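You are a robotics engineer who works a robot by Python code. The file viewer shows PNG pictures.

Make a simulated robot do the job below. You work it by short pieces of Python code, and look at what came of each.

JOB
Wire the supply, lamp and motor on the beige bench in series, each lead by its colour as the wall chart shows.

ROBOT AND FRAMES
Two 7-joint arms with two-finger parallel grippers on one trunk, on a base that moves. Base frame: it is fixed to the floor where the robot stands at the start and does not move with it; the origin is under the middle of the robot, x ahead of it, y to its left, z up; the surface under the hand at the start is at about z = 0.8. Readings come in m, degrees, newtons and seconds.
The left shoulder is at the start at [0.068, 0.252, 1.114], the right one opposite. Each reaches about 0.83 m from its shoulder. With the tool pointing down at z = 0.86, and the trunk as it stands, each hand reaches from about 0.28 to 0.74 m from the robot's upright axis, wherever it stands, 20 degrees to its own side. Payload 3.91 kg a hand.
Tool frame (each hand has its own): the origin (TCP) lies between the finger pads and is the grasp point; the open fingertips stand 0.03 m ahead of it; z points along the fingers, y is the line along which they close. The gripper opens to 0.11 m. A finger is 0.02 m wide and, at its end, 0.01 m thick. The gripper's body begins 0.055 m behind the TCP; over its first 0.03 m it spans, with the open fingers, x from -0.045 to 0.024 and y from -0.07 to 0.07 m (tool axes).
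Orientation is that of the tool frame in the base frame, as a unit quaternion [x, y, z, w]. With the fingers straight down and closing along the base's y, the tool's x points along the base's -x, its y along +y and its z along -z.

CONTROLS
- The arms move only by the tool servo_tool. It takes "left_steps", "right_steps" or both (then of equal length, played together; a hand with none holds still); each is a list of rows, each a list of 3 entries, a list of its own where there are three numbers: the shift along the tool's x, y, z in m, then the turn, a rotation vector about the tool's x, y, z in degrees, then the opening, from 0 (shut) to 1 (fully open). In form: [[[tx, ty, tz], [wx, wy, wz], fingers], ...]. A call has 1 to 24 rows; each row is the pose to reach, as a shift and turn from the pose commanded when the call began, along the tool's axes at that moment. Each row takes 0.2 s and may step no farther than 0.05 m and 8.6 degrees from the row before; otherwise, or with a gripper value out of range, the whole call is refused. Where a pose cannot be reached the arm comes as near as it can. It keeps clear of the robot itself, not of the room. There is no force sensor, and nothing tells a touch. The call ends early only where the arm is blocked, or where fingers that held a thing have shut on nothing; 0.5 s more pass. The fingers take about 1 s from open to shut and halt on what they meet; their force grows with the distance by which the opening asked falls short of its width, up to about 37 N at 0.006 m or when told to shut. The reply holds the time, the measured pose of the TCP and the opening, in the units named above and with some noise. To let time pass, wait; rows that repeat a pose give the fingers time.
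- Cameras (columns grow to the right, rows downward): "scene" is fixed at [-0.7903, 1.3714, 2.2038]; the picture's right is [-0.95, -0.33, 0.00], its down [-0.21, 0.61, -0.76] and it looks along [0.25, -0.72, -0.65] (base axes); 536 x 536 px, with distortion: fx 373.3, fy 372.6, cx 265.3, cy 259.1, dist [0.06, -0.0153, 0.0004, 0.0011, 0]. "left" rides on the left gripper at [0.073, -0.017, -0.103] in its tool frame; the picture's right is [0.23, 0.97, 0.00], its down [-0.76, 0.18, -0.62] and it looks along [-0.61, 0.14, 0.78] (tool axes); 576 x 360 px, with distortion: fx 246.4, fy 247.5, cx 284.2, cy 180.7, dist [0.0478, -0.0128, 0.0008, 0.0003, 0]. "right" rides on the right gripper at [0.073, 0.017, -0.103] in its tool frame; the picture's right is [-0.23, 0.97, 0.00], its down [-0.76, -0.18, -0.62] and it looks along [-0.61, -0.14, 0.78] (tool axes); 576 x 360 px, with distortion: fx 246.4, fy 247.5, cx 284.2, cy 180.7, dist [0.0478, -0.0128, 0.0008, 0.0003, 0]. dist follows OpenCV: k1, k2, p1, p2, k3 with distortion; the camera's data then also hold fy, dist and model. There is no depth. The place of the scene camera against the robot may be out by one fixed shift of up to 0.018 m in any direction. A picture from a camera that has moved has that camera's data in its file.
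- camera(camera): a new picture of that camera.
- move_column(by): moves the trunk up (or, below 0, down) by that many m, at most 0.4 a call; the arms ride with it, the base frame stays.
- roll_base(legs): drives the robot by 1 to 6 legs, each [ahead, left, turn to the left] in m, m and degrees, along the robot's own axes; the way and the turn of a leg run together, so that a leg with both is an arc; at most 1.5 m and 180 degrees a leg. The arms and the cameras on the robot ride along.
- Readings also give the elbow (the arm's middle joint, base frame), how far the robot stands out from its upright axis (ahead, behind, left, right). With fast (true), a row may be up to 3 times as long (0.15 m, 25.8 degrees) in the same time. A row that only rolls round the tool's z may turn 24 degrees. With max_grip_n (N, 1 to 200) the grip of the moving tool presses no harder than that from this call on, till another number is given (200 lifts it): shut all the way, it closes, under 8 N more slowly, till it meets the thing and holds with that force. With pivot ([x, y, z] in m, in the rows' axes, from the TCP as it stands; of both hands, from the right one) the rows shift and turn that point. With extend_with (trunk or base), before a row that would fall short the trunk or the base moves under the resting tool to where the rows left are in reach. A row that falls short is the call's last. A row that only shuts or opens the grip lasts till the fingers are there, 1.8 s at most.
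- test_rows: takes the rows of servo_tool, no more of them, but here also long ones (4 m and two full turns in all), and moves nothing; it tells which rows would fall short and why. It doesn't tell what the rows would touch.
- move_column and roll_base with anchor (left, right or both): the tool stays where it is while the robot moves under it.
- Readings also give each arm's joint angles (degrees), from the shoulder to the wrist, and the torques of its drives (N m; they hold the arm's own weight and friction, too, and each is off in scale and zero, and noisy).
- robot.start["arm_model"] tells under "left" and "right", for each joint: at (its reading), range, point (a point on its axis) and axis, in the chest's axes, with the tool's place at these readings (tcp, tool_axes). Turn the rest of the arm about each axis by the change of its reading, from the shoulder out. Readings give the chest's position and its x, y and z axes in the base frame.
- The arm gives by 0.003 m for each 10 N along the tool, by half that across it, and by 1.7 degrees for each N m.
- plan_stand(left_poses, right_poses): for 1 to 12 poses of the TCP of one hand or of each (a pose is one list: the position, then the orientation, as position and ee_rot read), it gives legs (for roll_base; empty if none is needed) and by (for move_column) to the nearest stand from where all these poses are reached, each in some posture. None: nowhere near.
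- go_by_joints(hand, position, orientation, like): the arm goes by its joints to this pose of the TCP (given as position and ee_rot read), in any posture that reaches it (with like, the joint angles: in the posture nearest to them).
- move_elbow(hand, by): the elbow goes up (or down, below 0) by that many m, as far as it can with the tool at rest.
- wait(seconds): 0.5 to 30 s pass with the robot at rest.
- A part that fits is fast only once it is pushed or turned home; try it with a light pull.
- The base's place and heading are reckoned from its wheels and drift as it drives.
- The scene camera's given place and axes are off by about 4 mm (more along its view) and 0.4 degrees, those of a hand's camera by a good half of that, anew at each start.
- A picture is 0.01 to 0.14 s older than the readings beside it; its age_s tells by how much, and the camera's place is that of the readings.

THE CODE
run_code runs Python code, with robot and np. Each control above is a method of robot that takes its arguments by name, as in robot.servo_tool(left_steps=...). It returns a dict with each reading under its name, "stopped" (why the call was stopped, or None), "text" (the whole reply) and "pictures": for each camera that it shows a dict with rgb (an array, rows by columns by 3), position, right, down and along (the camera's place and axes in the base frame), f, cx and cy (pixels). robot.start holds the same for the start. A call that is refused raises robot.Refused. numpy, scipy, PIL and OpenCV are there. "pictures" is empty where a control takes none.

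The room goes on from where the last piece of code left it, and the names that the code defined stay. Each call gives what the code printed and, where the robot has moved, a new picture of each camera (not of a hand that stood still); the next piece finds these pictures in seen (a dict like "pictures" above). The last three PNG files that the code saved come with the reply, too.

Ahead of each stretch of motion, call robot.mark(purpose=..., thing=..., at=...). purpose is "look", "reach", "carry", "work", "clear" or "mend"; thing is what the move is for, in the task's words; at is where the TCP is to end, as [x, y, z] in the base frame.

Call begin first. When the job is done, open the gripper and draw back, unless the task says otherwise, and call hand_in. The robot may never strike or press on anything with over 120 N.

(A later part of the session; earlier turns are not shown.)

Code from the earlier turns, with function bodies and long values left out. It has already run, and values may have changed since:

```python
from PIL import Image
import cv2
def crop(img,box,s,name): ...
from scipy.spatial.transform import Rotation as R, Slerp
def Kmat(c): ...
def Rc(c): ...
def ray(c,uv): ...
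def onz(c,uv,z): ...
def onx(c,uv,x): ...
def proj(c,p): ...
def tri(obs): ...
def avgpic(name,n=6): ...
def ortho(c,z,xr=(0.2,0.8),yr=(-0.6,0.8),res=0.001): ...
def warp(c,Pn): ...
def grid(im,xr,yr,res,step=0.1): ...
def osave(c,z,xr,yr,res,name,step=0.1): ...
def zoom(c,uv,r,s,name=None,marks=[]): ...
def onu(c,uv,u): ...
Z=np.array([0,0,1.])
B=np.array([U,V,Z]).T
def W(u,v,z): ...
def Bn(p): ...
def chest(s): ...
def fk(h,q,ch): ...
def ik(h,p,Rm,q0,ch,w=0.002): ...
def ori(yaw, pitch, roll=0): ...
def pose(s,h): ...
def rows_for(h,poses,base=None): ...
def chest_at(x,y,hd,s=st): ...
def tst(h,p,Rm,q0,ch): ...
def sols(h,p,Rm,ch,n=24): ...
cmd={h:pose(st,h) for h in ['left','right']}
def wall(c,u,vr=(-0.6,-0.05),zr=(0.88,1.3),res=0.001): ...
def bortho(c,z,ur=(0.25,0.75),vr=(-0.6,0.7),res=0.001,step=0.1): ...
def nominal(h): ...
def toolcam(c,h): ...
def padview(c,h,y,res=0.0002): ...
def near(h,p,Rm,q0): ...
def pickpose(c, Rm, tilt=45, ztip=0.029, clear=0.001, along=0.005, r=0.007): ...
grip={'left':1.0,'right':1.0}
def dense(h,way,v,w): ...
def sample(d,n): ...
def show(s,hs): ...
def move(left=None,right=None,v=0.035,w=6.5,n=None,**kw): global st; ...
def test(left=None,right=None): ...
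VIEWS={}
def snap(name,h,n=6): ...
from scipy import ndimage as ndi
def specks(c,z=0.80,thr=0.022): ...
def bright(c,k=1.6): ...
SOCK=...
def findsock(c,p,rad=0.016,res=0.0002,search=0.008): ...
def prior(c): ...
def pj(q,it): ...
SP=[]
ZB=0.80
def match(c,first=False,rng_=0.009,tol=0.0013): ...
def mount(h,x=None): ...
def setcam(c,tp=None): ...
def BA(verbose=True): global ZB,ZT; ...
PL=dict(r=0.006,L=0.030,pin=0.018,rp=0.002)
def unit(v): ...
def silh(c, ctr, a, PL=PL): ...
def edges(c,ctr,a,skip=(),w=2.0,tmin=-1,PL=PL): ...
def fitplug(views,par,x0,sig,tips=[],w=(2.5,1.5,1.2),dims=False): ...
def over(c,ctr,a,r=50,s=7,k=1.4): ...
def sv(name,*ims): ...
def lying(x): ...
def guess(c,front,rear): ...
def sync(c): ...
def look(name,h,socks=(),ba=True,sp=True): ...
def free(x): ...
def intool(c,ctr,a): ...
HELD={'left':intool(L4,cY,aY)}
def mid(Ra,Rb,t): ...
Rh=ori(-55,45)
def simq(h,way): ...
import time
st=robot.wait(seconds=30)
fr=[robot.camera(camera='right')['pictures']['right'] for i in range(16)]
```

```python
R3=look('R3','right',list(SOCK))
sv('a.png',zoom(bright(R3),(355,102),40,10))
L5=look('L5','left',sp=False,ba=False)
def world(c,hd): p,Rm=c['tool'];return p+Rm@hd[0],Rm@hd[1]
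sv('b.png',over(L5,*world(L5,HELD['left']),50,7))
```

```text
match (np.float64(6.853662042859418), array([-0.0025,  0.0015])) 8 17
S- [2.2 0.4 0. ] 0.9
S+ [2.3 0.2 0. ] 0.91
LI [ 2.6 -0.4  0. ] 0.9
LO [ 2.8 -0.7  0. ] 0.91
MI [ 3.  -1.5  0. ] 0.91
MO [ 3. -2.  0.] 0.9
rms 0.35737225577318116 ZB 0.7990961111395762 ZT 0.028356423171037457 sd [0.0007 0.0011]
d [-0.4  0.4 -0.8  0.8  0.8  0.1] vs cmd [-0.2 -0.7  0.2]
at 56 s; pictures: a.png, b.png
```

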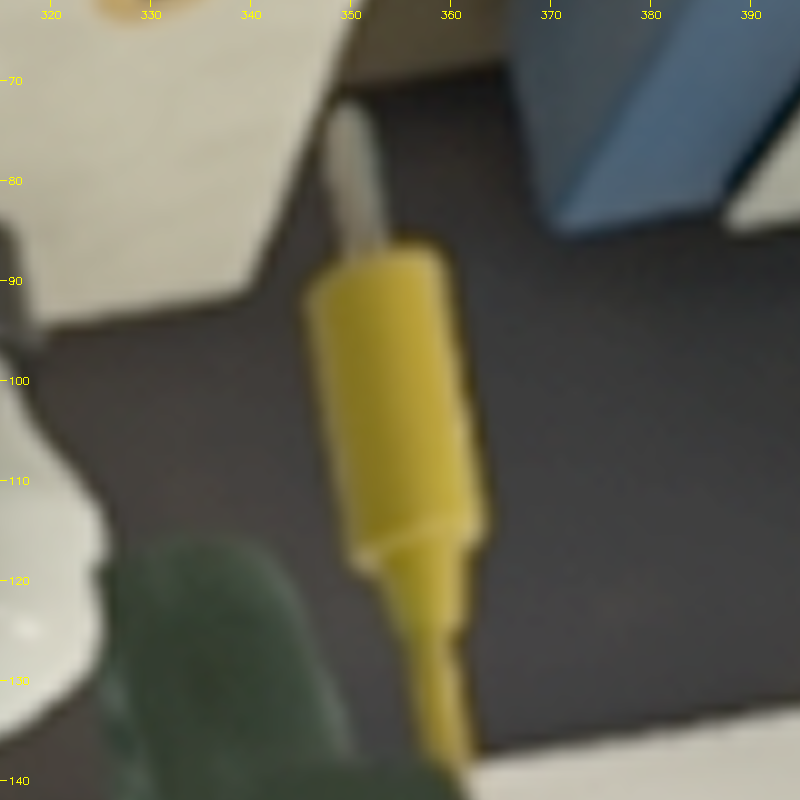

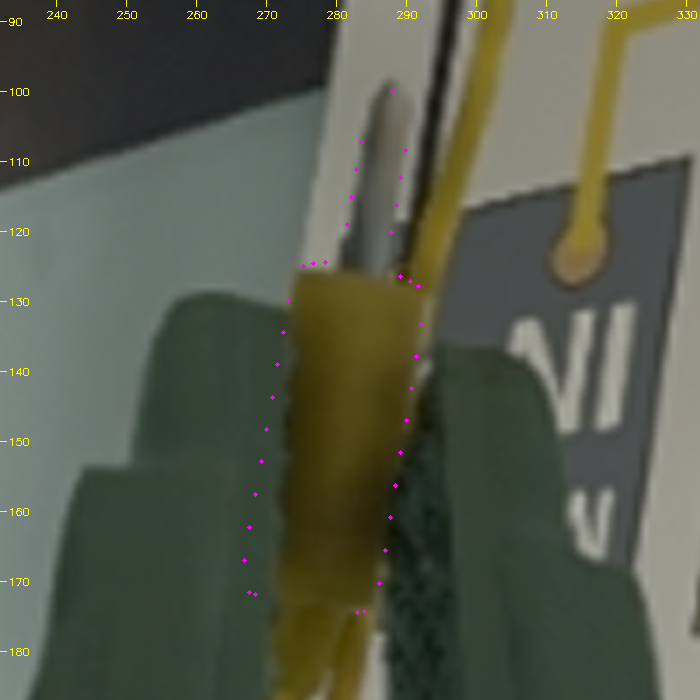

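```python
def hang(x): return W(*x[:3]),unit(W(x[3],x[4],-1))
def hguess(c,front,rear):
    o,d1=ray(c,front);_,d2=ray(c,rear);s1=d1/np.hypot(*d1[:2]);s2=d2/np.hypot(*d2[:2]);t=PL['L']/(s2[2]-s1[2]);return list(Bn(o+t*(s1+s2)/2))+[0,0]
g=hguess(R3,(352.5,89.3),(356.8,116.8));print(g)
xh=fitplug([(R3,dict(skip=['pin']))],hang,g,[.02,.02,.02,.1,.1],tips=[(R3,(349.3,71.8))])
def inhand(c):
    def par(x): return world(c,(np.array(x[:3]),unit([np.sin(x[3]),x[4],np.cos(x[3])])))
    return par
def hx(hd): return list(hd[0])+[np.arctan2(hd[1][0],hd[1][2]),hd[1][1]]
print([(lab,proj(L5,p).round()) for p,d,lab,t in silh(L5,*world(L5,HELD['left']))][0])
xl=fitplug([(L5,dict(skip=['pin','side','reara','rearb']))],inhand(L5),hx(HELD['left']),[.0008,.0003,.0008,.3,.02],tips=[(L5,(288.2,98.3))])
sv('a.png',over(R3,*hang(xh),40,9),over(L5,*inhand(L5)(xl),50,7))
```

```text
[np.float64(0.4964295650302484), np.float64(-0.2789456126110809), np.float64(0.9296611171017894), 0, 0]
fit [ 0.4822 -0.2839  0.9354  0.2612  0.1015] sd [0.0026 0.0009 0.001  0.0349 0.0143] rms 1.76 [28]
('sidea', array([286., 170.]))
fit [-0.0034  0.0001  0.0301  0.8994 -0.0119] sd [0.0004 0.0003 0.0008 0.0222 0.0095] rms 0.44 [6]
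at 56 s; pictures: a.png
```

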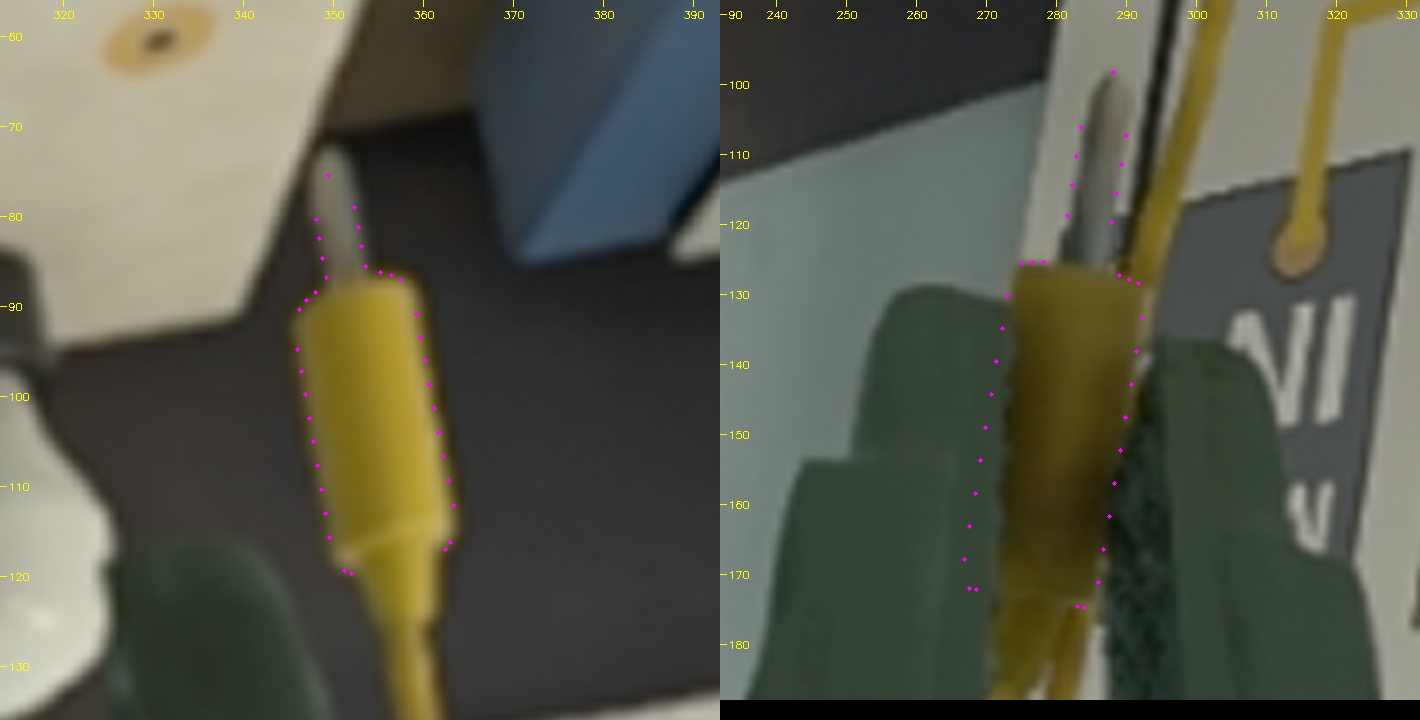

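```python
sync(R3)
PC=np.array([0.001,0,0.0244])
Rr=ori(8,45);cH=W(.494,-.280,.931)
hd=unit(Rr[:,2]*[1,1,0])
robot.mark(purpose='reach',thing='yellow lead, free plug',at=(cH-Rr@PC).tolist())
move(right=[(cH-Rr@PC-hd*.035,Rr,.3)],v=.028)
R4=look('R4','right',['S+','MI','MO'])
sv('a.png',over(R4,cH,-Z,55,8))
```

```text
right at [ 0.4434 -0.2873  0.9484] err mm [ 0.5 -0.1 -0.6] deg [-0.01  0.08 -0.17] open 0.0321 q [113.9, 9.4, -90.7, 109.0, 45.0, -67.7, 65.4] tq [14.49, -1.63, 10.11, 0.27, -0.41, 0.25, -0.01] elb [ 0.15 -0.57  1.08]
t 58.0 stopped None chest [0.0451, -0.1424, 1.124]
match (np.float64(7.488547665256735), array([-0.0015,  0.0005])) 9 20
S+ [1.7 0.3 0. ] 0.92
MI [ 2.3 -0.8  0. ] 0.89
MO [ 2.2 -1.1  0. ] 0.89
rms 0.5091050669804144 ZB 0.7993900016159042 ZT 0.028038990272083175 sd [0.0007 0.0011]
d [-0.5  0.1 -0.5  0.2  0.3 -0.5] vs cmd [-0.4 -0.  -0.9]
at 58 s; pictures: scene, right, a.png
```

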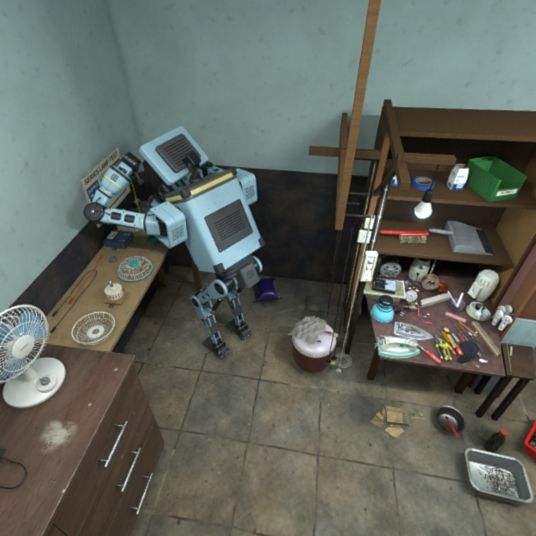

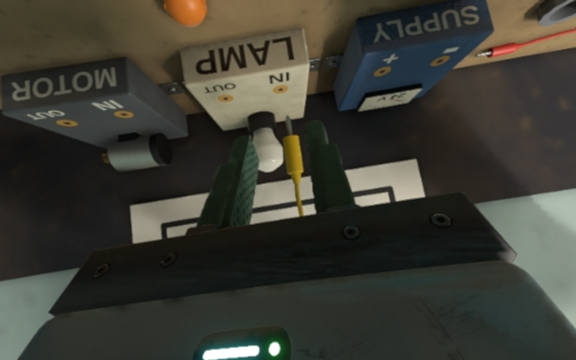

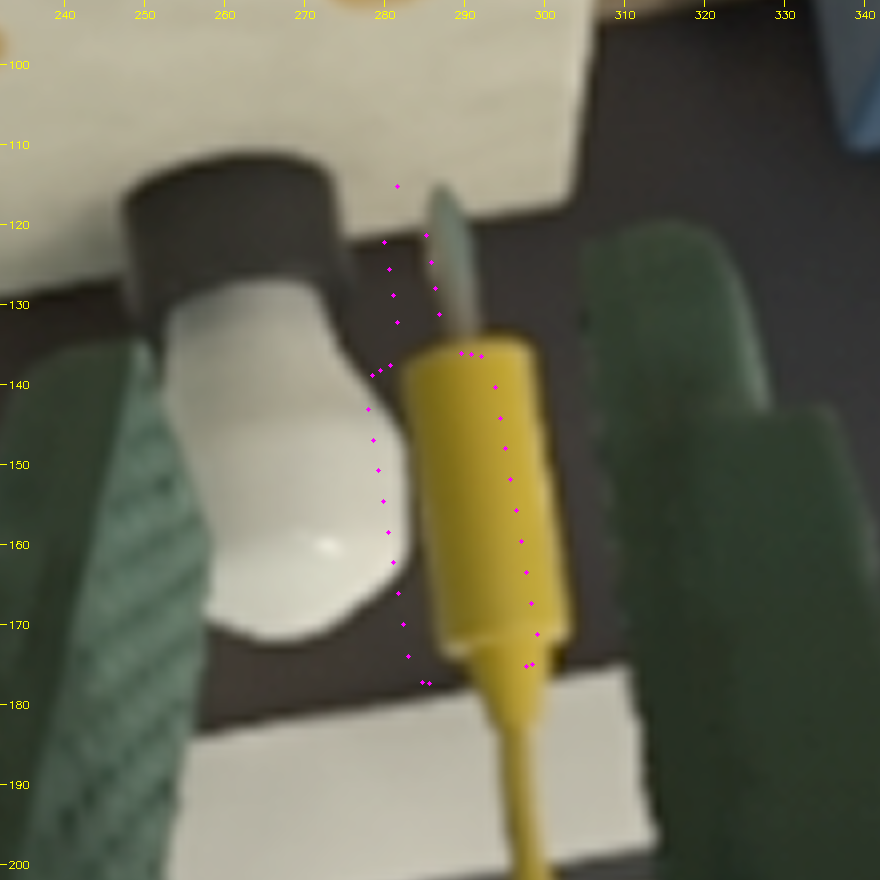

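```python
def edges(c,ctr,a,skip=('pin',),w=2.0,tmin=-1,PL=PL):
    f=c['rgb'].astype(np.float32);res=[]
    for k,(p,d,lab,t) in enumerate(silh(c,ctr,a,PL)):
        if any(lab.startswith(s) for s in skip) or t<tmin: continue
        u=proj(c,p);nn=unit(proj(c,p+d*1e-3)-u);ts=np.arange(-w-.5,w+.51,.1)
        pts=(u+ts[:,None]*nn)
        v=np.stack([ndi.map_coordinates(f[int(u[1])-12:int(u[1])+13,int(u[0])-12:int(u[0])+13,ch_],[pts[:,1]-int(u[1])+12,pts[:,0]-int(u[0])+12],order=3) for ch_ in range(3)],1)
        g=np.linalg.norm(v[10:]-v[:-10],axis=1);i=g.argmax()
        if 0<i<len(g)-1 and g[i]>6: res.append((k,u+ts[i+5]*nn,nn))
    return res
t1=tri([(R3,(349.3,71.8)),(R4,(286.9,114.6))]);t2=tri([(R3,(356.8,116.8)),(R4,(295,172.6))]);t3=tri([(R3,(352.5,89.3)),(R4,(290.3,136.4))])
for t in (t1,t3,t2): print(Bn(t[0]),t[1])
g=list(Bn((t2[0]+t3[0])/2))+[0,0]
xh=fitplug([(R3,{}),(R4,{})],hang,g+[.006,.028,.0185],[.02,.02,.02,.1,.1,.0005,.0007,.0007],tips=[(R3,(349.3,71.8)),(R4,(286.9,114.6))],dims=True,w=(1.5,1.2))
sv('a.png',over(R3,*hang(xh),40,9),over(R4,*hang(xh),45,8))
BA()
sv('b.png',*R4['sockims'],zoom(R4,(255,90),45,8))
```

```text
[ 0.5039 -0.2756  0.8942] [0.0005089981414038456, 0.0005089981414038786]
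[ 0.5048 -0.2757  0.9123] [0.0001594877468039074, 0.00015948774680376278]
[ 0.5048 -0.2767  0.9414] [0.00019919373860664724, 0.00019919373860667454]
fit [ 0.5055 -0.2763  0.9271 -0.0339  0.017   0.0066  0.0284  0.0187] sd [0.0004 0.0001 0.0001 0.0284 0.0078 0.0001 0.0002 0.0004] rms 0.87 [28, 25]
rms 0.5091050366710195 ZB 0.7993899826956798 ZT 0.028039121517237028 sd [0.0007 0.0011]
{'left': array([ 0.0024,  0.0012,  0.0026, -0.0029,  0.0004,  0.001 , -0.0016,
       -0.2731, -0.1115, -0.0013]), 'right': array([ 0.0006,  0.003 , -0.0019,  0.0019, -0.0006,  0.0004, -0.0016,
        0.0011,  0.0875, -0.001 ])} [0.0004 0.0004 0.0011 0.0018 0.0021 0.0016 0.0022 0.5337 0.5087 0.0017
 0.0004 0.0004 0.0011 0.0017 0.0025 0.0014 0.0023 0.4415 0.5075 0.0013]
{'S-': array([ 0.5666, -0.1049,  0.8398]), 'S+': array([ 0.5671, -0.165 ,  0.8397]), 'LI': array([ 0.5677, -0.2751,  0.8398]), 'LO': array([ 0.5681, -0.335 ,  0.8398]), 'MI': array([ 0.5685, -0.4449,  0.8399]), 'MO': array([ 0.5693, -0.5052,  0.8397])}
L1 [0.  0.3 0.2] [-0.02 -0.01  0.04] {'S-': [0.0, -0.0], 'S+': [-0.0, -0.1], 'MI': [0.1, 0.2], 'MO': [-0.1, 0.0]}
R1 [ 0.2 -0.1  0.2] [ 0.01 -0.02  0.01] {'S-': [0.0, 0.0], 'S+': [0.0, 0.0], 'LO': [0.0, 0.0], 'MI': [0.0, -0.1], 'MO': [0.1, 0.0]}
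L2 [ 0.1 -0.5  0.1] [-0.01 -0.01 -0.02] {}
R2 [ 0.4 -0.3  0.2] [-0.03 -0.02 -0.02] {'S-': [-0.0, -0.0], 'S+': [0.0, 0.0], 'LI': [-0.0, -0.0], 'LO': [0.0, 0.0], 'MI': [0.0, -0.0], 'MO': [0.0, -0.0]}
L3 [-0.   0.3  0.2] [ 0.01 -0.01  0.  ] {}
L4 [ 0.  -0.1  0.2] [-0.01  0.01  0.01] {}
R3 [-0.2  0.3 -0.7] [0.04 0.03 0.02] {'S-': [0.0, -0.0], 'S+': [0.0, -0.0], 'LI': [0.0, 0.0], 'LO': [-0.0, -0.0], 'MI': [0.1, -0.0], 'MO': [0.0, 0.0]}
R4 [-0.5  0.1 -0.5] [ 0.01  0.02 -0.03] {'S+': [-0.0, 0.0], 'MI': [-0.1, -0.0], 'MO': [-0.0, 0.0]}
at 58 s; pictures: a.png, b.png
```

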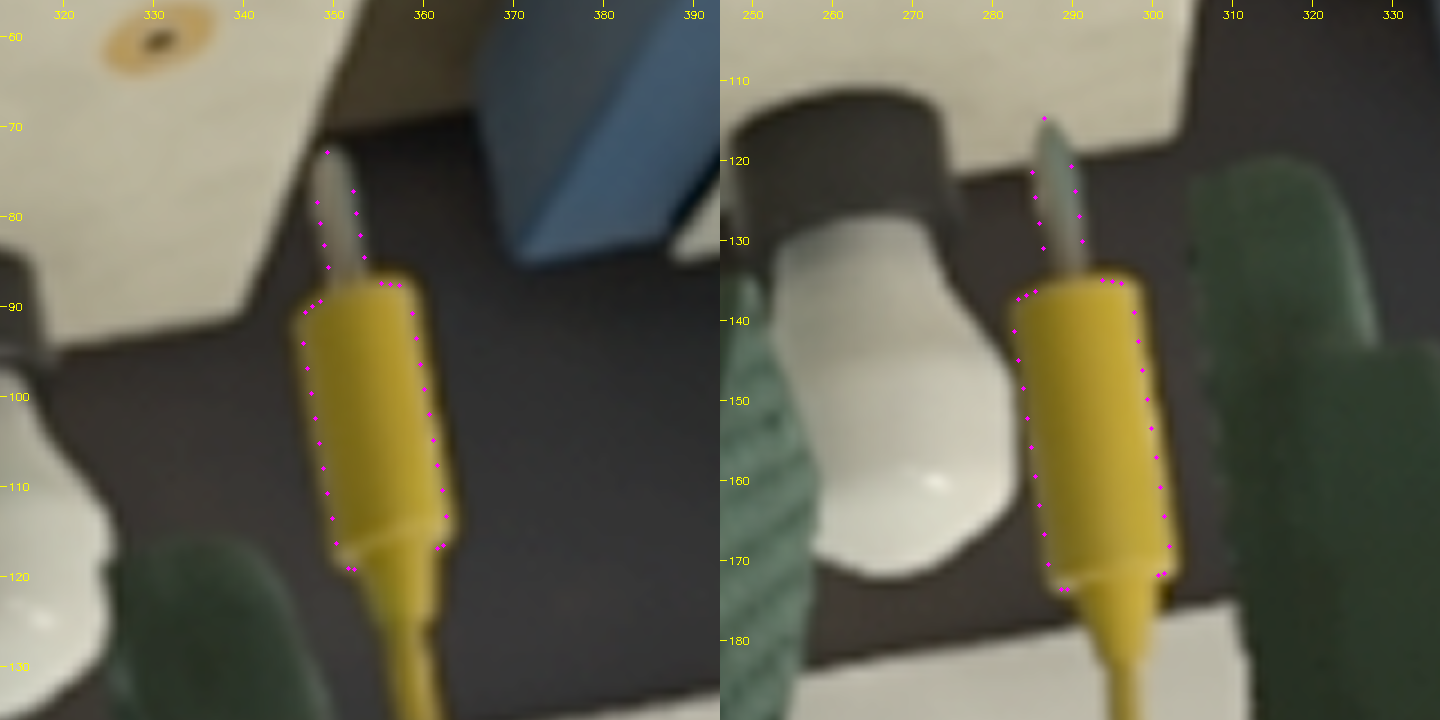

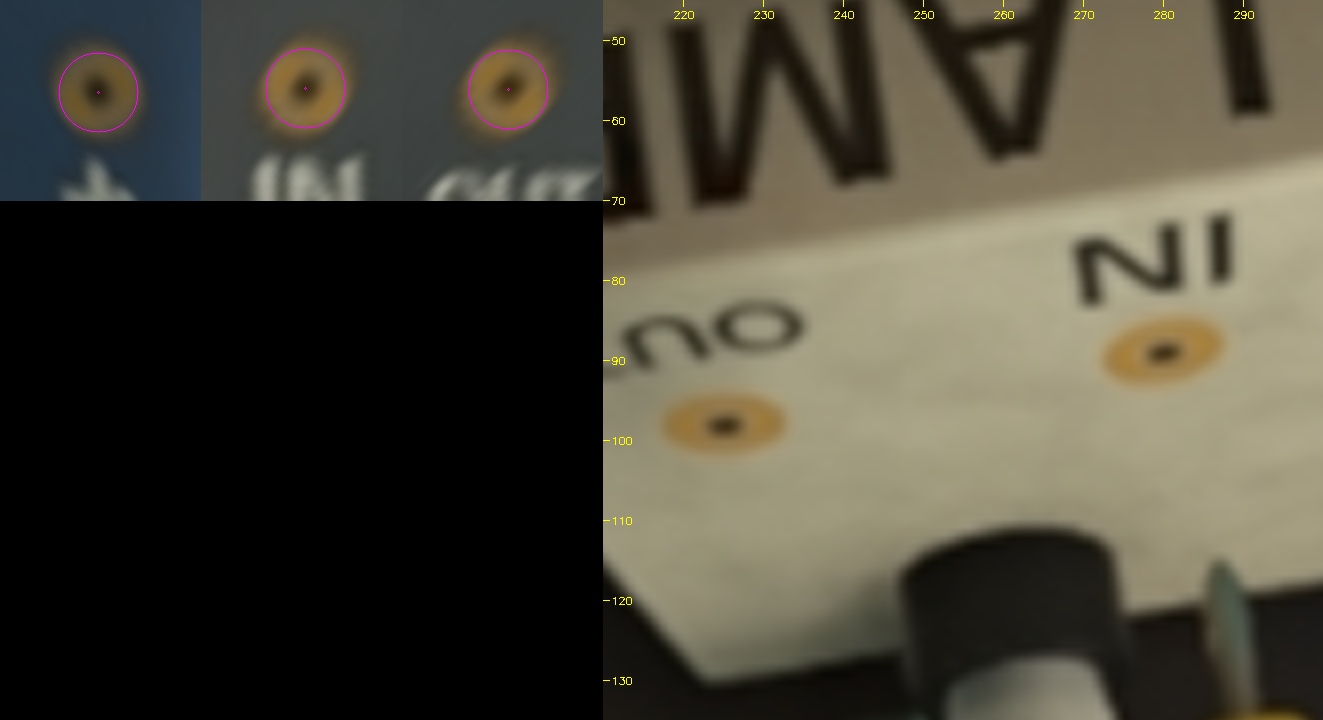

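```python
sync(R4)
cH=W(.505,-.2763,.927)
p=cH-Rr@PC
robot.mark(purpose='reach',thing='yellow lead, free plug',at=p.tolist())
move(right=[(p,Rr,.22)],n=4)
move(right=[(p,Rr,0)],n=1)
R5=look('R5','right',['S+','LO','MI','MO'])
HELD['right']=intool(R5,cH,unit(W(-.02,.017,-1)));print(HELD['right'])
sv('a.png',over(R5,*world(R5,HELD['right']),50,8))
```

```text
right at [ 0.4879 -0.279   0.9457] err mm [-0.7 -0.4  0.7] deg [-0.02  0.18 -0.16] open 0.0231 q [113.4, 3.8, -90.1, 97.5, 46.9, -64.1, 60.2] tq [14.44, -1.22, 9.99, 0.97, -0.51, 0.26, 0.1] elb [ 0.18 -0.55  1.08]
t 59.4 stopped None chest [0.0451, -0.1424, 1.124]
right at [ 0.4879 -0.279   0.9456] err mm [-0.7 -0.4  0.6] deg [-0.02  0.18 -0.16] open 0.011 q [113.4, 3.9, -90.1, 97.5, 46.9, -64.1, 60.2] tq [14.8, -2.0, 9.91, 0.59, -0.42, 0.36, 0.03] elb [ 0.18 -0.55  1.08]
t 60.0 stopped None chest [0.0451, -0.1424, 1.124]
match (np.float64(1.450057258751615), array([ 0.0005, -0.004 ])) 2 2
S+ [ 1.  -0.1  0. ] 0.94
LO [ 1.1 -0.4  0. ] 0.88
MI [ 1.2 -0.9  0. ] 0.92
MO [ 1.6 -0.7  0. ] 0.88
rms 0.8769592068690023 ZB 0.7994695846230463 ZT 0.02780012556564177 sd [0.0006 0.001 ]
d [-0.4  0.2 -0.2  0.1  0.4 -0.6] vs cmd [-0.6 -0.1  0.3]
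(array([0.0007, 0.    , 0.0251]), array([0.7171, 0.0213, 0.6967]))
at 60 s; pictures: scene, right, a.png
```

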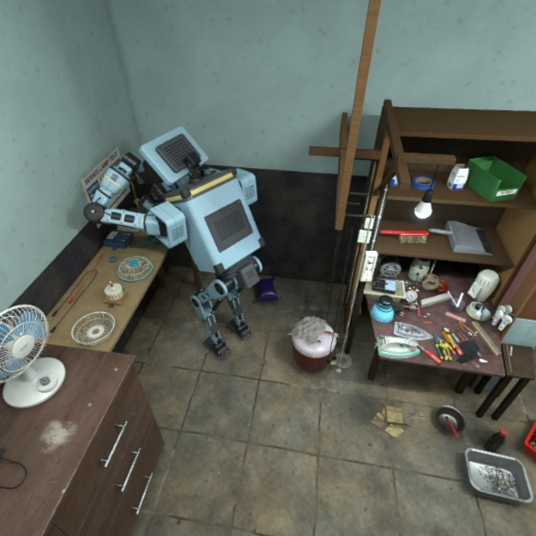

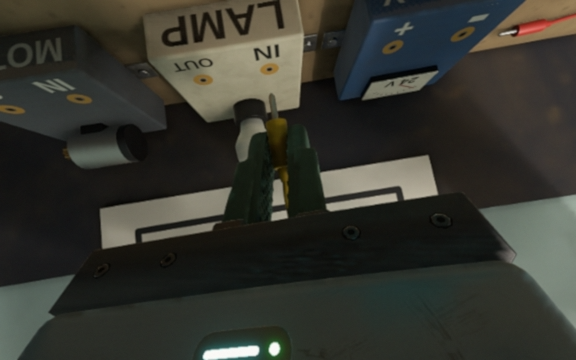

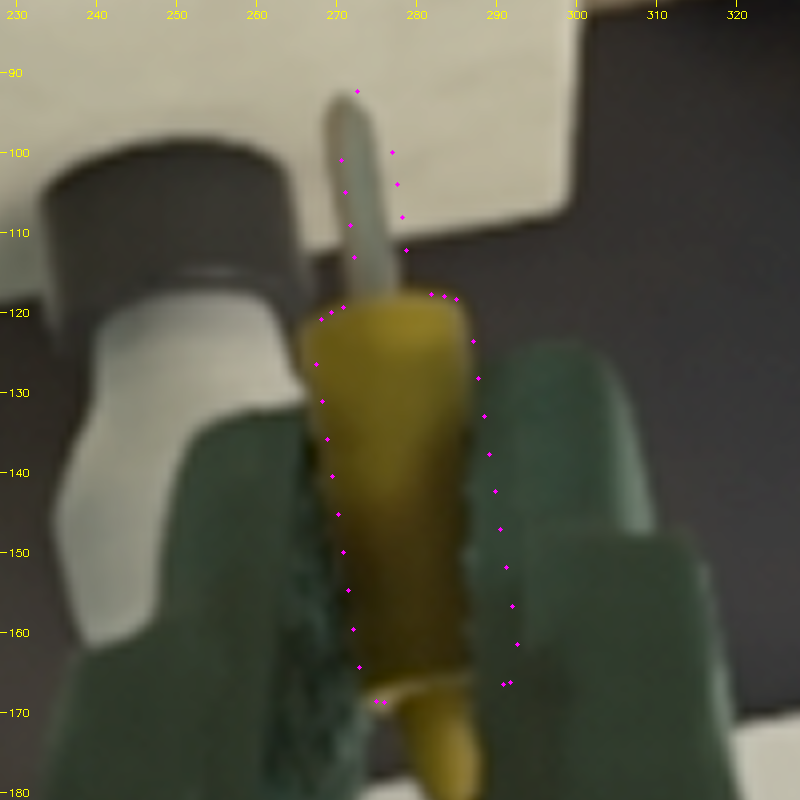

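```python
R5['spo']=[]
def prune(th=1.2):
    cnt={}
    for c in VIEWS.values():
        for i,_ in c.get('spo',[]): cnt[i]=cnt.get(i,0)+1
    k=0
    for c in VIEWS.values():
        o=c.get('spo',[]);c['spo']=[(i,px) for i,px in o if cnt[i]<2 or np.linalg.norm(proj(c,W(*SP[i],ZB))-px)<th];k+=len(o)-len(c['spo'])
    print('pruned',k)
prune();BA(False)
xr=fitplug([(R5,dict(skip=['pin','side']))],inhand(R5),hx(HELD['right'])[:4]+[0],[.0007,.0005,.0007,.03,.02],tips=[(R5,(270.8,92.6))],w=(1.5,1.2))
def hfrom(x): return np.array(x[:3]),unit([np.sin(x[3]),x[4],np.cos(x[3])])
HELD['right']=hfrom(xr);HELD['left']=hfrom(xl)
def tipof(h): return HELD[h][0]+HELD[h][1]*(PL['L']/2+PL['pin'])
def upright(h,yaw):
    a=HELD[h][1];Rm=ori(yaw,np.degrees(np.arctan2(a[0],a[2])))
    aw=Rm@a;return R.from_rotvec(np.cross(aw,-Z)).as_matrix()@Rm
def attip(h,tip,Rm,g=0): return (B@np.array(tip)-Rm@tipof(h),Rm,g)
sync(R5);cmd['left']=L5['tool']
_dense=dense
def dense(h,way,v,w):
    T,ps,Rs,gs=_dense(h,way,v,w)
    return (np.array(TT,float) if TT is not None else T),ps,Rs,gs
RrI=upright('right',8);RlI=upright('left',-28)
wr=[(W(.525,-.39,.935),RrI,0),attip('right',SOCK['MI']+[0,0,.006],RrI)]
wl=[(W(.485,-.25,1.12),mid(Rh,RlI,.4),0),attip('left',[.565,-.275,.875],RlI)]
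TT=[0,6,14]
test(left=wl,right=wr);simq('left',wl)
```

```text
pruned 2
rms 0.3917681576441272 ZB 0.7995069941151021 ZT 0.027825021438100936 sd [0.0006 0.001 ]
fit [ 0.0002 -0.0003  0.0266  0.8058 -0.0078] sd [0.0005 0.0004 0.001  0.017  0.0114] rms 0.91 [8]
every row is in reach
[115.  46. -58. 131.  62. -98.  65.] 0.0 elb [0.51 0.1  1.12] wr [ 0.38 -0.15  1.25] z [ 0.53 -0.51 -0.67]
[ 94.  46. -76. 126.  23. -89.  80.] 0.0 elb [0.49 0.1  1.01] wr [ 0.41 -0.19  1.04] z [ 0.69 -0.36 -0.62]
at 60 s; pictures: scene
```

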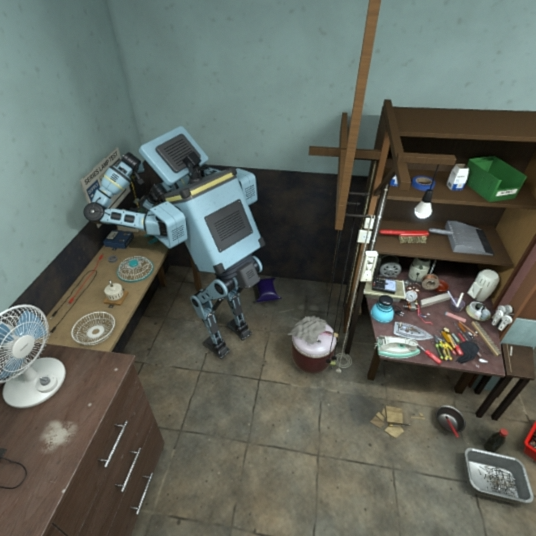

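```python
robot.mark(purpose='carry',thing='yellow lead to motor IN',at=wr[-1][0].tolist())
move(left=wl,right=wr);TT=None
_match=match
def match(c,first=False,rng_=0.004,tol=0.0013):
    n0=len(SP);_match(c,first,rng_,tol)
    if sum(i<n0 for i,_ in c['spo'])<5: c['spo']=[];del SP[n0:]
R6=look('R6','right',['LO','LI','MO'],ba=False);L6=look('L6','left',['S+','LO','LI','MI','MO'],ba=False)
sv('a.png',over(R6,*world(R6,HELD['right']),60,6),over(L6,*world(R6,HELD['right']),45,8))
sv('b.png',*R6['sockims'],*L6['sockims'])
```

```text
left at [ 0.5404 -0.2635  0.9241] err mm [-1.8 -0.2  0.5] deg [0.25 0.06 0.1 ] open 0.0112 q [94.5, 46.0, -76.4, 126.2, 23.1, -89.0, 80.3] tq [15.48, 2.61, 9.18, 1.9, -0.81, 0.16, 0.09] elb [0.5  0.1  1.02]
right at [ 0.5499 -0.4463  0.8981] err mm [0.4 1.4 0.9] deg [-0.22 -0.14 -0.12] open 0.011 q [109.8, 14.1, -91.3, 77.4, 59.9, -42.7, 32.2] tq [17.93, -1.93, 9.74, 0.49, -0.18, 0.67, 0.04] elb [ 0.13 -0.59  1.06]
t 63.8 stopped None chest [0.0451, -0.1423, 1.124]
LO [1.8 1.7 0. ] 0.85
LI [1.8 2.4 0. ] 0.81
MO [1.8 0.3 0. ] 0.91
S+ [2.2 0.2 0. ] 0.93
LO [ 1.9 -2.   0. ] 0.86
LI [ 2.2 -1.2  0. ] 0.85
MI [ 1.7 -2.2  0. ] 0.89
MO [ 1.3 -3.3  0. ] 0.86
at 64 s; pictures: scene, right, left, a.png, b.png
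```

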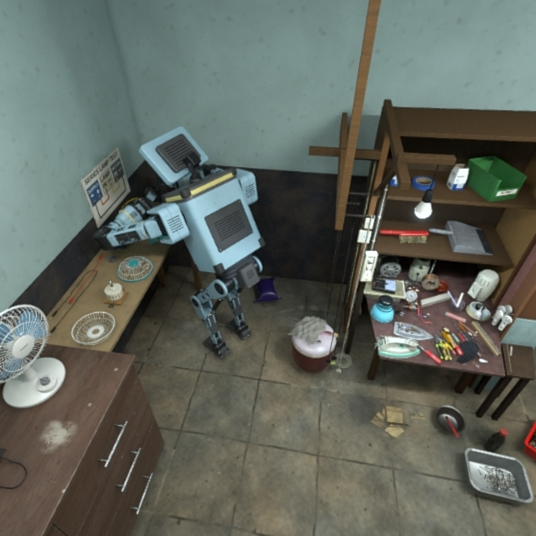

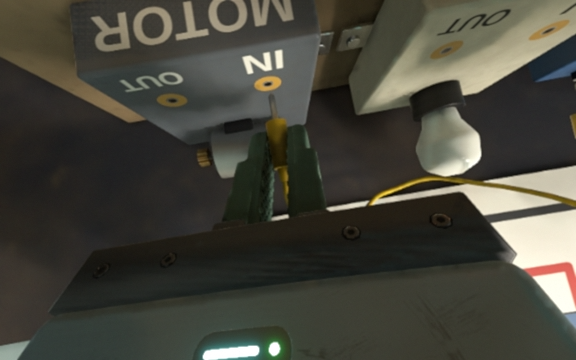

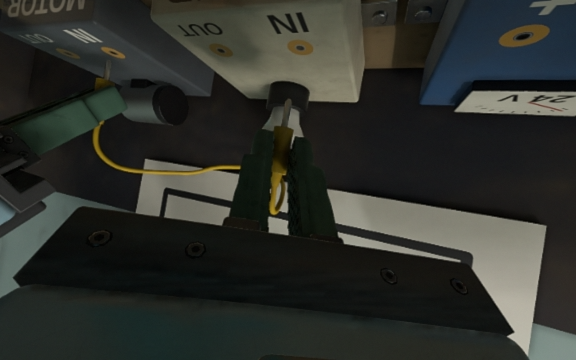

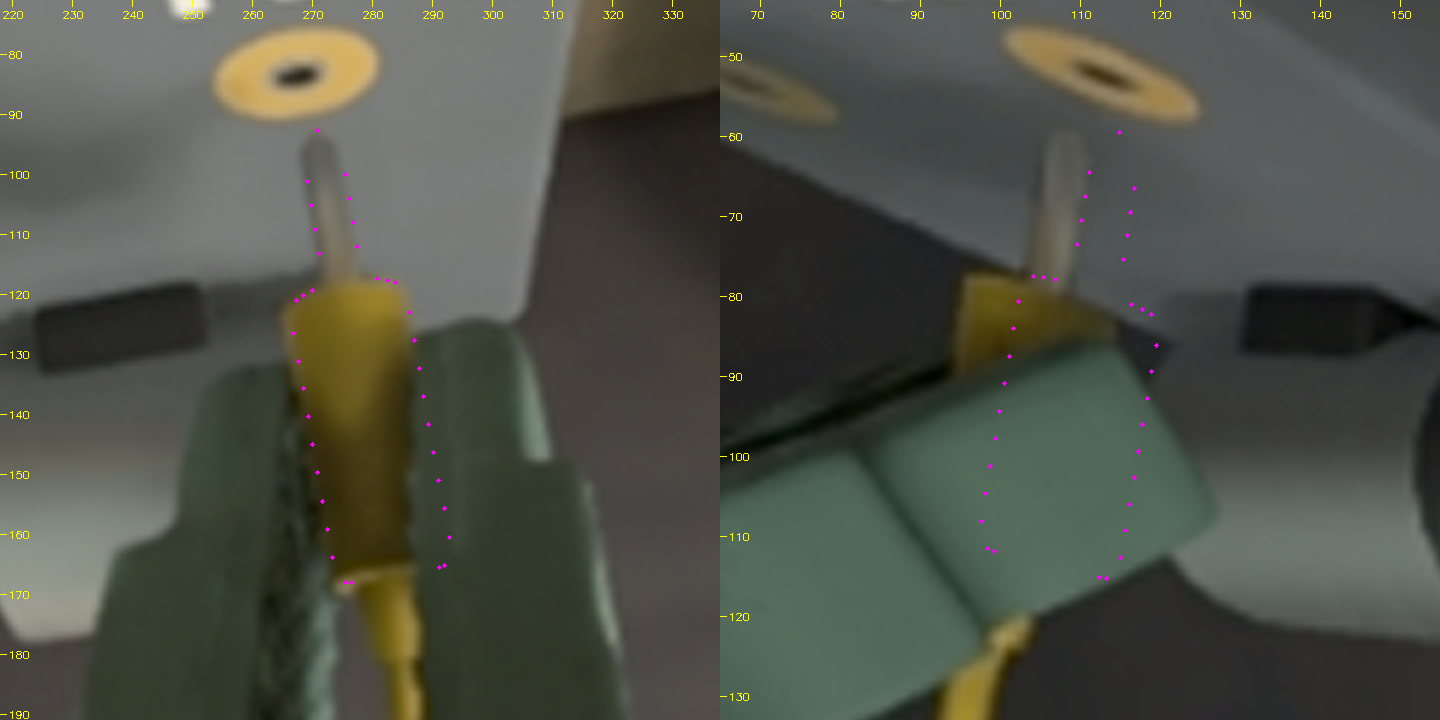

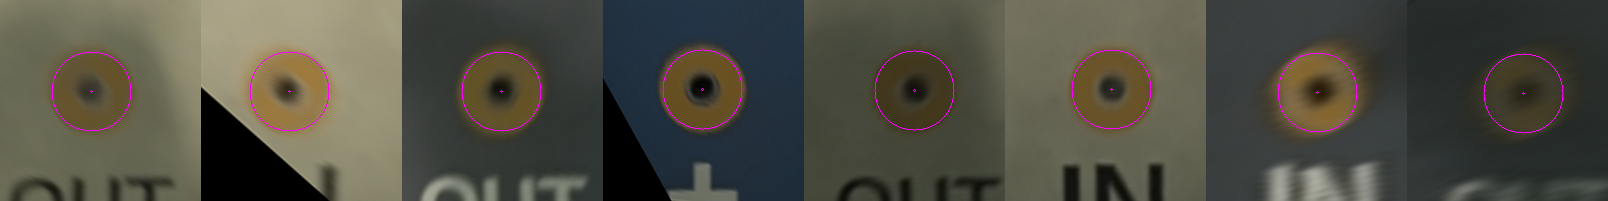

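```python
def findsock(c,p,rad=0.016,res=0.0002,search=0.008):
    n=int((rad+search)/res);g=np.arange(-n,n+1)*res
    X,Y=np.meshgrid(p[0]-g,p[1]-g,indexing='ij')
    im=warp(c,np.stack([X,Y,np.full_like(X,p[2])],-1)@B.T);f=im.astype(np.float32)
    m=f[...,0]-f[...,2]
    k=int(0.0105/res);gg=np.arange(-k,k+1)*res;rr=np.hypot(*np.meshgrid(gg,gg))
    T=cv2.GaussianBlur(((rr<0.0087)*1.-0.9*(rr<0.0033)).astype(np.float32),(0,0),3)
    sc=cv2.matchTemplate(m,T,cv2.TM_CCOEFF_NORMED)
    i,j=np.unravel_index(sc.argmax(),sc.shape);best=sc[i,j]
    di=dj=0
    if 0<i<sc.shape[0]-1 and 0<j<sc.shape[1]-1:
        di=.5*(sc[i-1,j]-sc[i+1,j])/(sc[i-1,j]+sc[i+1,j]-2*best);dj=.5*(sc[i,j-1]-sc[i,j+1])/(sc[i,j-1]+sc[i,j+1]-2*best)
    q=np.array([p[0]-(i+di+k-n)*res,p[1]-(j+dj+k-n)*res,p[2]])
    cv2.circle(im,(int(j+k),int(i+k)),int(.0085/res),(255,0,255),1);cv2.circle(im,(int(j+k),int(i+k)),1,(255,0,255),1)
    return proj(c,B@q),q,best,im
for c,ns in [(R6,['LO','MI','MO']),(L6,['S+','LO','LI','MI','MO'])]:
    for n_ in ns:
        uv,q,b,im=findsock(c,SOCK[n_],search=.004);c['obs'][n_]=uv;print(n_,uv,b)
BA()
tp=tri([(R6,(270.8,92.8)),(L6,(108.3,59.2))]);print(Bn(tp[0])-SOCK['MI'],tp[1])
fc=tri([(R6,(275.3,120.3)),(L6,(105.6,79.6))]);print(Bn(fc[0])-SOCK['MI'],fc[1])
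se=tri([(R6,(284.6,181)),(L6,(101.3,123.5))]);print(Bn(se[0])-SOCK['MI'],se[1])
print('model',Bn(R6['tool'][0]+R6['tool'][1]@tipof('right'))-SOCK['MI'])
sv('a.png',over(R6,*world(R6,HELD['right']),60,6),over(L6,*world(R6,HELD['right']),45,8))
```

```text
LO [445.5609  49.9241] 0.945858
MI [267.4669  83.5249] 0.9765794
MO [171.9234 100.0876] 0.972711
S+ [522.4596  36.0102] 0.9838128
LO [220.7177  50.1395] 0.95679665
LI [299.8678  47.5009] 0.9626504
MI [113.0294  52.4252] 0.88086534
MO [67.8582 53.2611] 0.8321739
rms 0.4123782429084325 ZB 0.7999498230858034 ZT 0.02757467619995871 sd [0.0005 0.0008]
{'left': array([ 0.0024,  0.0011,  0.0021, -0.0033,  0.0004,  0.0004, -0.0023,
       -0.3054, -0.1826, -0.0007]), 'right': array([ 0.0008,  0.0029, -0.0023,  0.002 , -0.002 ,  0.0004, -0.0013,
       -0.0589,  0.1527, -0.0021])} [0.0004 0.0003 0.0009 0.0015 0.0019 0.0013 0.0021 0.4831 0.4906 0.0013
 0.0004 0.0003 0.0009 0.0013 0.0023 0.0011 0.0021 0.386  0.4897 0.0011]
{'S-': array([ 0.5666, -0.1048,  0.8405]), 'S+': array([ 0.5671, -0.165 ,  0.8404]), 'LI': array([ 0.5678, -0.2751,  0.8405]), 'LO': array([ 0.5681, -0.3351,  0.8405]), 'MI': array([ 0.5687, -0.445 ,  0.8405]), 'MO': array([ 0.5694, -0.5052,  0.8404])}
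L1 [-0.   0.3  0.4] [-0.04 -0.01  0.02] {'S-': [-0.0, -0.0], 'S+': [-0.0, -0.0], 'MI': [0.1, 0.2], 'MO': [-0.1, -0.0]}
R1 [ 0.1 -0.   0.1] [ 0.01 -0.01  0.  ] {'S-': [0.0, 0.0], 'S+': [0.0, 0.0], 'LO': [-0.0, 0.0], 'MI': [0.0, -0.1], 'MO': [0.1, 0.0]}
L2 [ 0.2 -0.6  0.2] [-0.02 -0.02 -0.02] {}
R2 [ 0.7 -0.4  0.3] [-0.03 -0.03 -0.01] {'S-': [-0.0, -0.0], 'S+': [0.0, 0.0], 'LI': [-0.0, 0.0], 'LO': [0.0, -0.0], 'MI': [-0.0, -0.0], 'MO': [0.1, -0.0]}
L3 [0.  0.2 0.4] [ 0.   -0.01  0.  ] {}
L4 [ 0.  -0.2  0.4] [-0.02  0.01  0.01] {}
R3 [ 0.   0.3 -0.6] [0.04 0.02 0.03] {'S-': [0.0, 0.0], 'S+': [0.0, -0.0], 'LI': [0.0, 0.0], 'LO': [-0.0, -0.1], 'MI': [0.0, -0.0], 'MO': [0.1, 0.0]}
R4 [-0.2  0.1 -0.3] [0.01 0.   0.  ] {'S+': [-0.0, 0.0], 'MI': [-0.2, -0.0], 'MO': [0.0, 0.0]}
R5 [-0.4  0.3  0. ] [ 0.    0.01 -0.04] {'S+': [0.0, -0.0], 'LO': [-0.0, 0.0], 'MI': [0.5, 0.1], 'MO': [-0.2, -0.1]}
R6 [-0.2 -0.5 -0.4] [ 0.    0.01 -0.01] {'LO': [0.0, 0.0], 'MO': [-0.0, 0.0], 'MI': [-0.0, -0.0]}
L6 [-0.1  0.5 -0.7] [-0.02  0.    0.05] {'S+': [-0.0, 0.0], 'LO': [0.0, -0.0], 'LI': [0.0, -0.0], 'MI': [-0.1, -0.0], 'MO': [0.1, 0.0]}
[-0.0033  0.001   0.0078] [5.139239350904822e-05, 5.139239350902143e-05]
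[-0.0028  0.0009  0.0248] [8.292156965890392e-06, 8.292156965665871e-06]
[0.0001 0.0001 0.0616] [9.281210747435906e-05, 9.281210747424628e-05]
model [0.0008 0.0012 0.0056]
at 64 s; pictures: a.png
```

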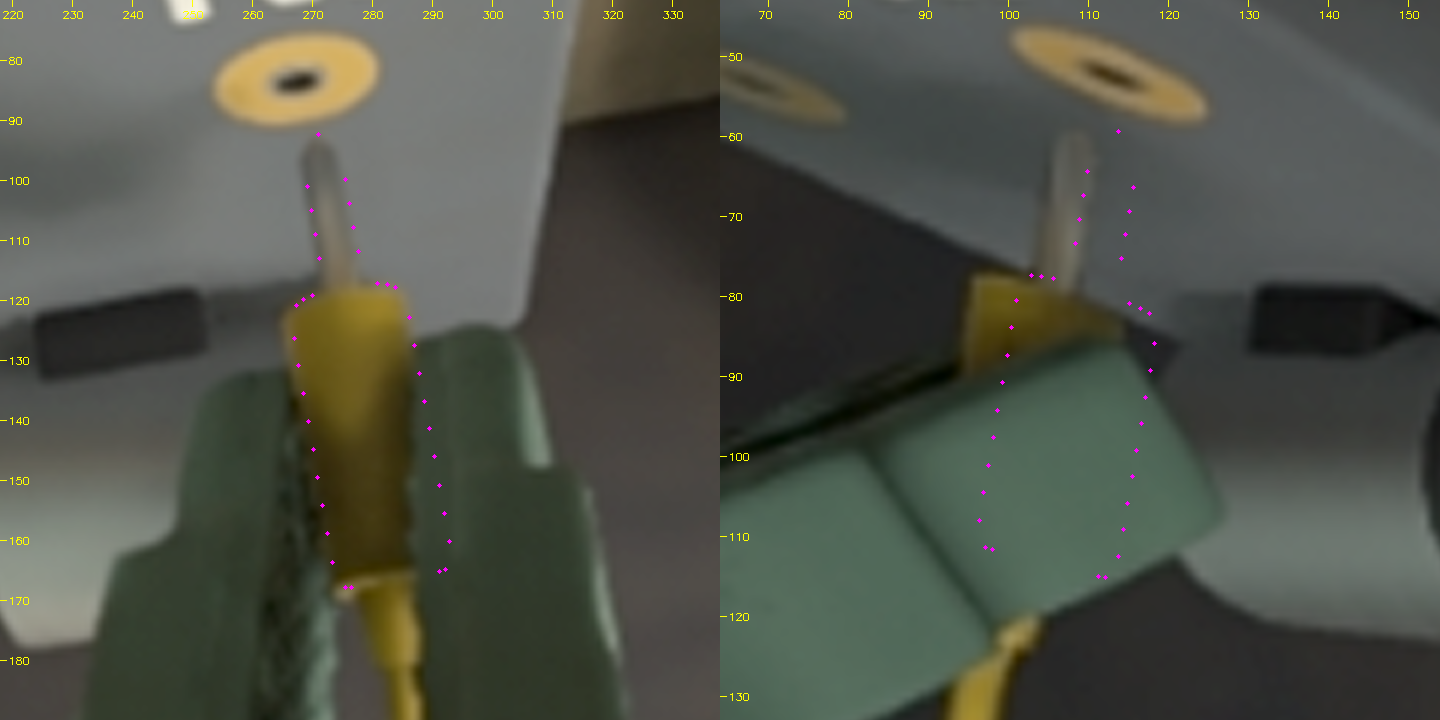

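```python
def sethold(c,tip,a):
    HELD[c['h']]=intool(c,tip-a*(PL['L']/2+PL['pin']),a);print(hx(HELD[c['h']]))
PL['pin']=0.018
sethold(R6,tp[0],unit(W(-.04,.012,-1)))
sync(R6);sync(L6)
RrI=upright('right',8)
robot.mark(purpose='carry',thing='yellow lead to motor IN',at=attip('right',SOCK['MI']-[0,0,.018],RrI)[0].tolist())
move(right=[attip('right',SOCK['MI']+[0,0,.002],RrI)],n=2)
R7=look('R7','right',['LO','MI','MO'],ba=False);L7=look('L7','left',['S+','LO','LI','MI'])
def hover_view(c,o,sock,name='a.png'):
    ims=[]
    for v in (c,o):
        uv=proj(v,B@(SOCK[sock]+[0,0,.012]));r=32;s_=11
        im=zoom(bright(v,1.4),uv,r,s_);o_=np.round(uv)-r
        for q in proj(v,[B@(SOCK[sock]+[0,0,z]) for z in np.arange(0,.03,.002)]): cv2.circle(im,tuple(np.round((q-o_)*s_).astype(int).tolist()),2,(0,255,255),-1)
        ims.append(im)
    sv(name,*ims)
hover_view(R7,L7,'MI')
print('model',Bn(R7['tool'][0]+R7['tool'][1]@tipof('right'))-SOCK['MI'])
```

```text
[np.float64(0.0010375244577502558), np.float64(-0.00037191106545458847), np.float64(0.023438108264915485), np.float64(0.8451394338452676), np.float64(0.009786776888310846)]
right at [ 0.5519 -0.4475  0.8919] err mm [-0.  -0.7  1. ] deg [0.04 0.14 0.08] open 0.011 q [108.5, 14.2, -91.4, 77.8, 55.3, -41.1, 34.8] tq [17.45, -1.94, 9.41, 1.45, -0.28, 0.8, 0.1] elb [ 0.13 -0.59  1.05]
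t 64.6 stopped None chest [0.0451, -0.1424, 1.124]
LO [0.3 0.7 0. ] 0.94
MI [1. 0. 0.] 0.96
MO [ 1.3 -0.5  0. ] 0.96
S+ [2.2 0.3 0. ] 0.98
LO [ 2.2 -1.7  0. ] 0.96
LI [ 2.3 -1.   0. ] 0.96
MI [ 2.2 -2.8  0. ] 0.87
rms 0.41506064811958354 ZB 0.8001715766086033 ZT 0.027534610430704202 sd [0.0005 0.0008]
d [-0.4  0.2 -0.8 -0.1  0.2 -0.1] vs cmd [ 0.1 -0.   0.6]
model [ 0.0006 -0.0003  0.0021]
at 65 s; pictures: scene, right, a.png
```

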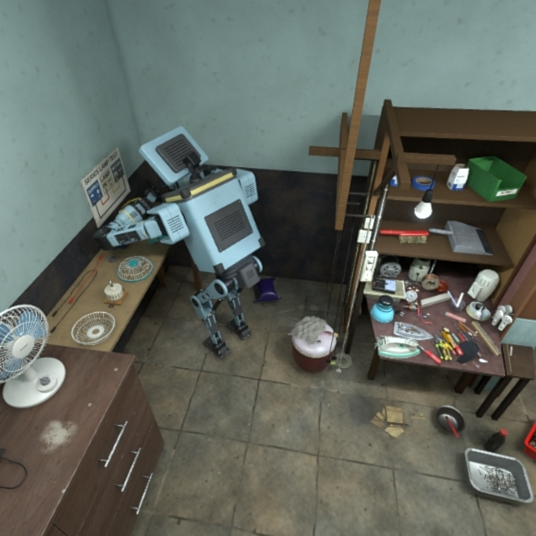

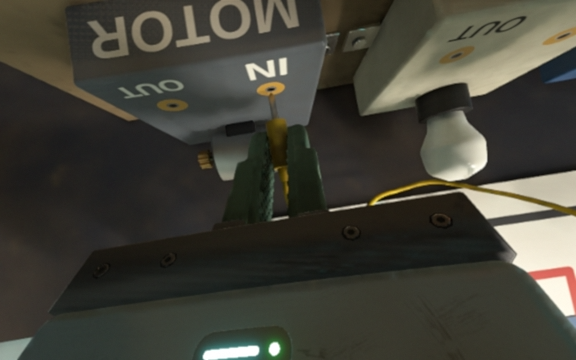

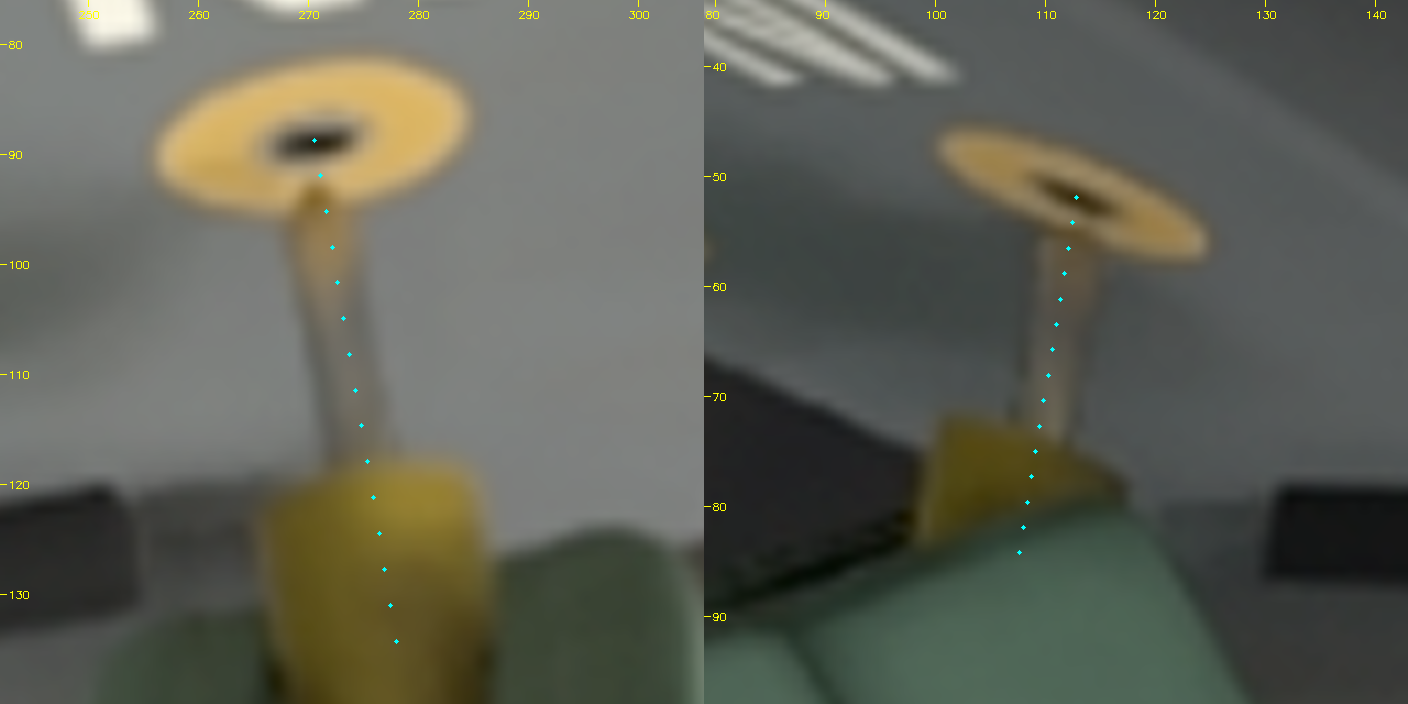

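```python
robot.mark(purpose='work',thing='yellow plug into motor IN',at=(cmd['right'][0]-[0,0,.024]).tolist())
def rel(h,d,g=None): return (cmd[h][0]+B@np.array(d,float),cmd[h][1],grip[h] if g is None else g)
tq0=np.array(st['right_joint torques'])
def force(h,tq0):
    q=np.array(st[h+'_joint angles']);ch=chest(st);p0=fk(h,q,ch)[0]
    J=np.array([(fk(h,q+np.eye(7)[i]*.01,ch)[0]-p0)/np.radians(.01) for i in range(7)])
    return Bn(np.linalg.lstsq(J,np.array(st[h+'_joint torques'])-tq0,rcond=None)[0]).round(1)
move(right=[rel('right',[0,.0002,-.024])],n=6);print('F',force('right',tq0))
R8=look('R8','right',['LO','MO'],ba=False);L8=look('L8','left',['S+','LO','LI'])
hover_view(R8,L8,'MI')
print('model',Bn(R8['tool'][0]+R8['tool'][1]@tipof('right'))-SOCK['MI'])
```

```text
right at [ 0.5514 -0.4468  0.8749] err mm [-0.5 -0.1  8. ] deg [ 0.15 -0.48  0.12] open 0.011 q [107.1, 14.1, -92.6, 77.1, 52.9, -38.9, 36.2] tq [9.93, -1.91, 3.77, 0.64, 0.38, -0.82, 0.1] elb [ 0.13 -0.59  1.04]
t 66.0 stopped None chest [0.0433, -0.1418, 1.1223]
F [  1.8   0.7 -13.5]
LO [-1.7 -1.2  0. ] 0.88
MO [-1.8  0.8  0. ] 0.9
S+ [-0.7 -0.1  0. ] 0.98
LO [-0.9  0.8  0. ] 0.96
LI [-0.8  0.4  0. ] 0.96
rms 0.4095248422319184 ZB 0.800060503515609 ZT 0.02755749669033897 sd [0.0005 0.0007]
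d [ 0.1 -0.1  0.3 -0.3 -0.1  0.2] vs cmd [-0.7  0.2  0.8]
model [-0.0001  0.0002 -0.0144]
at 66 s; pictures: scene, right, a.png
```

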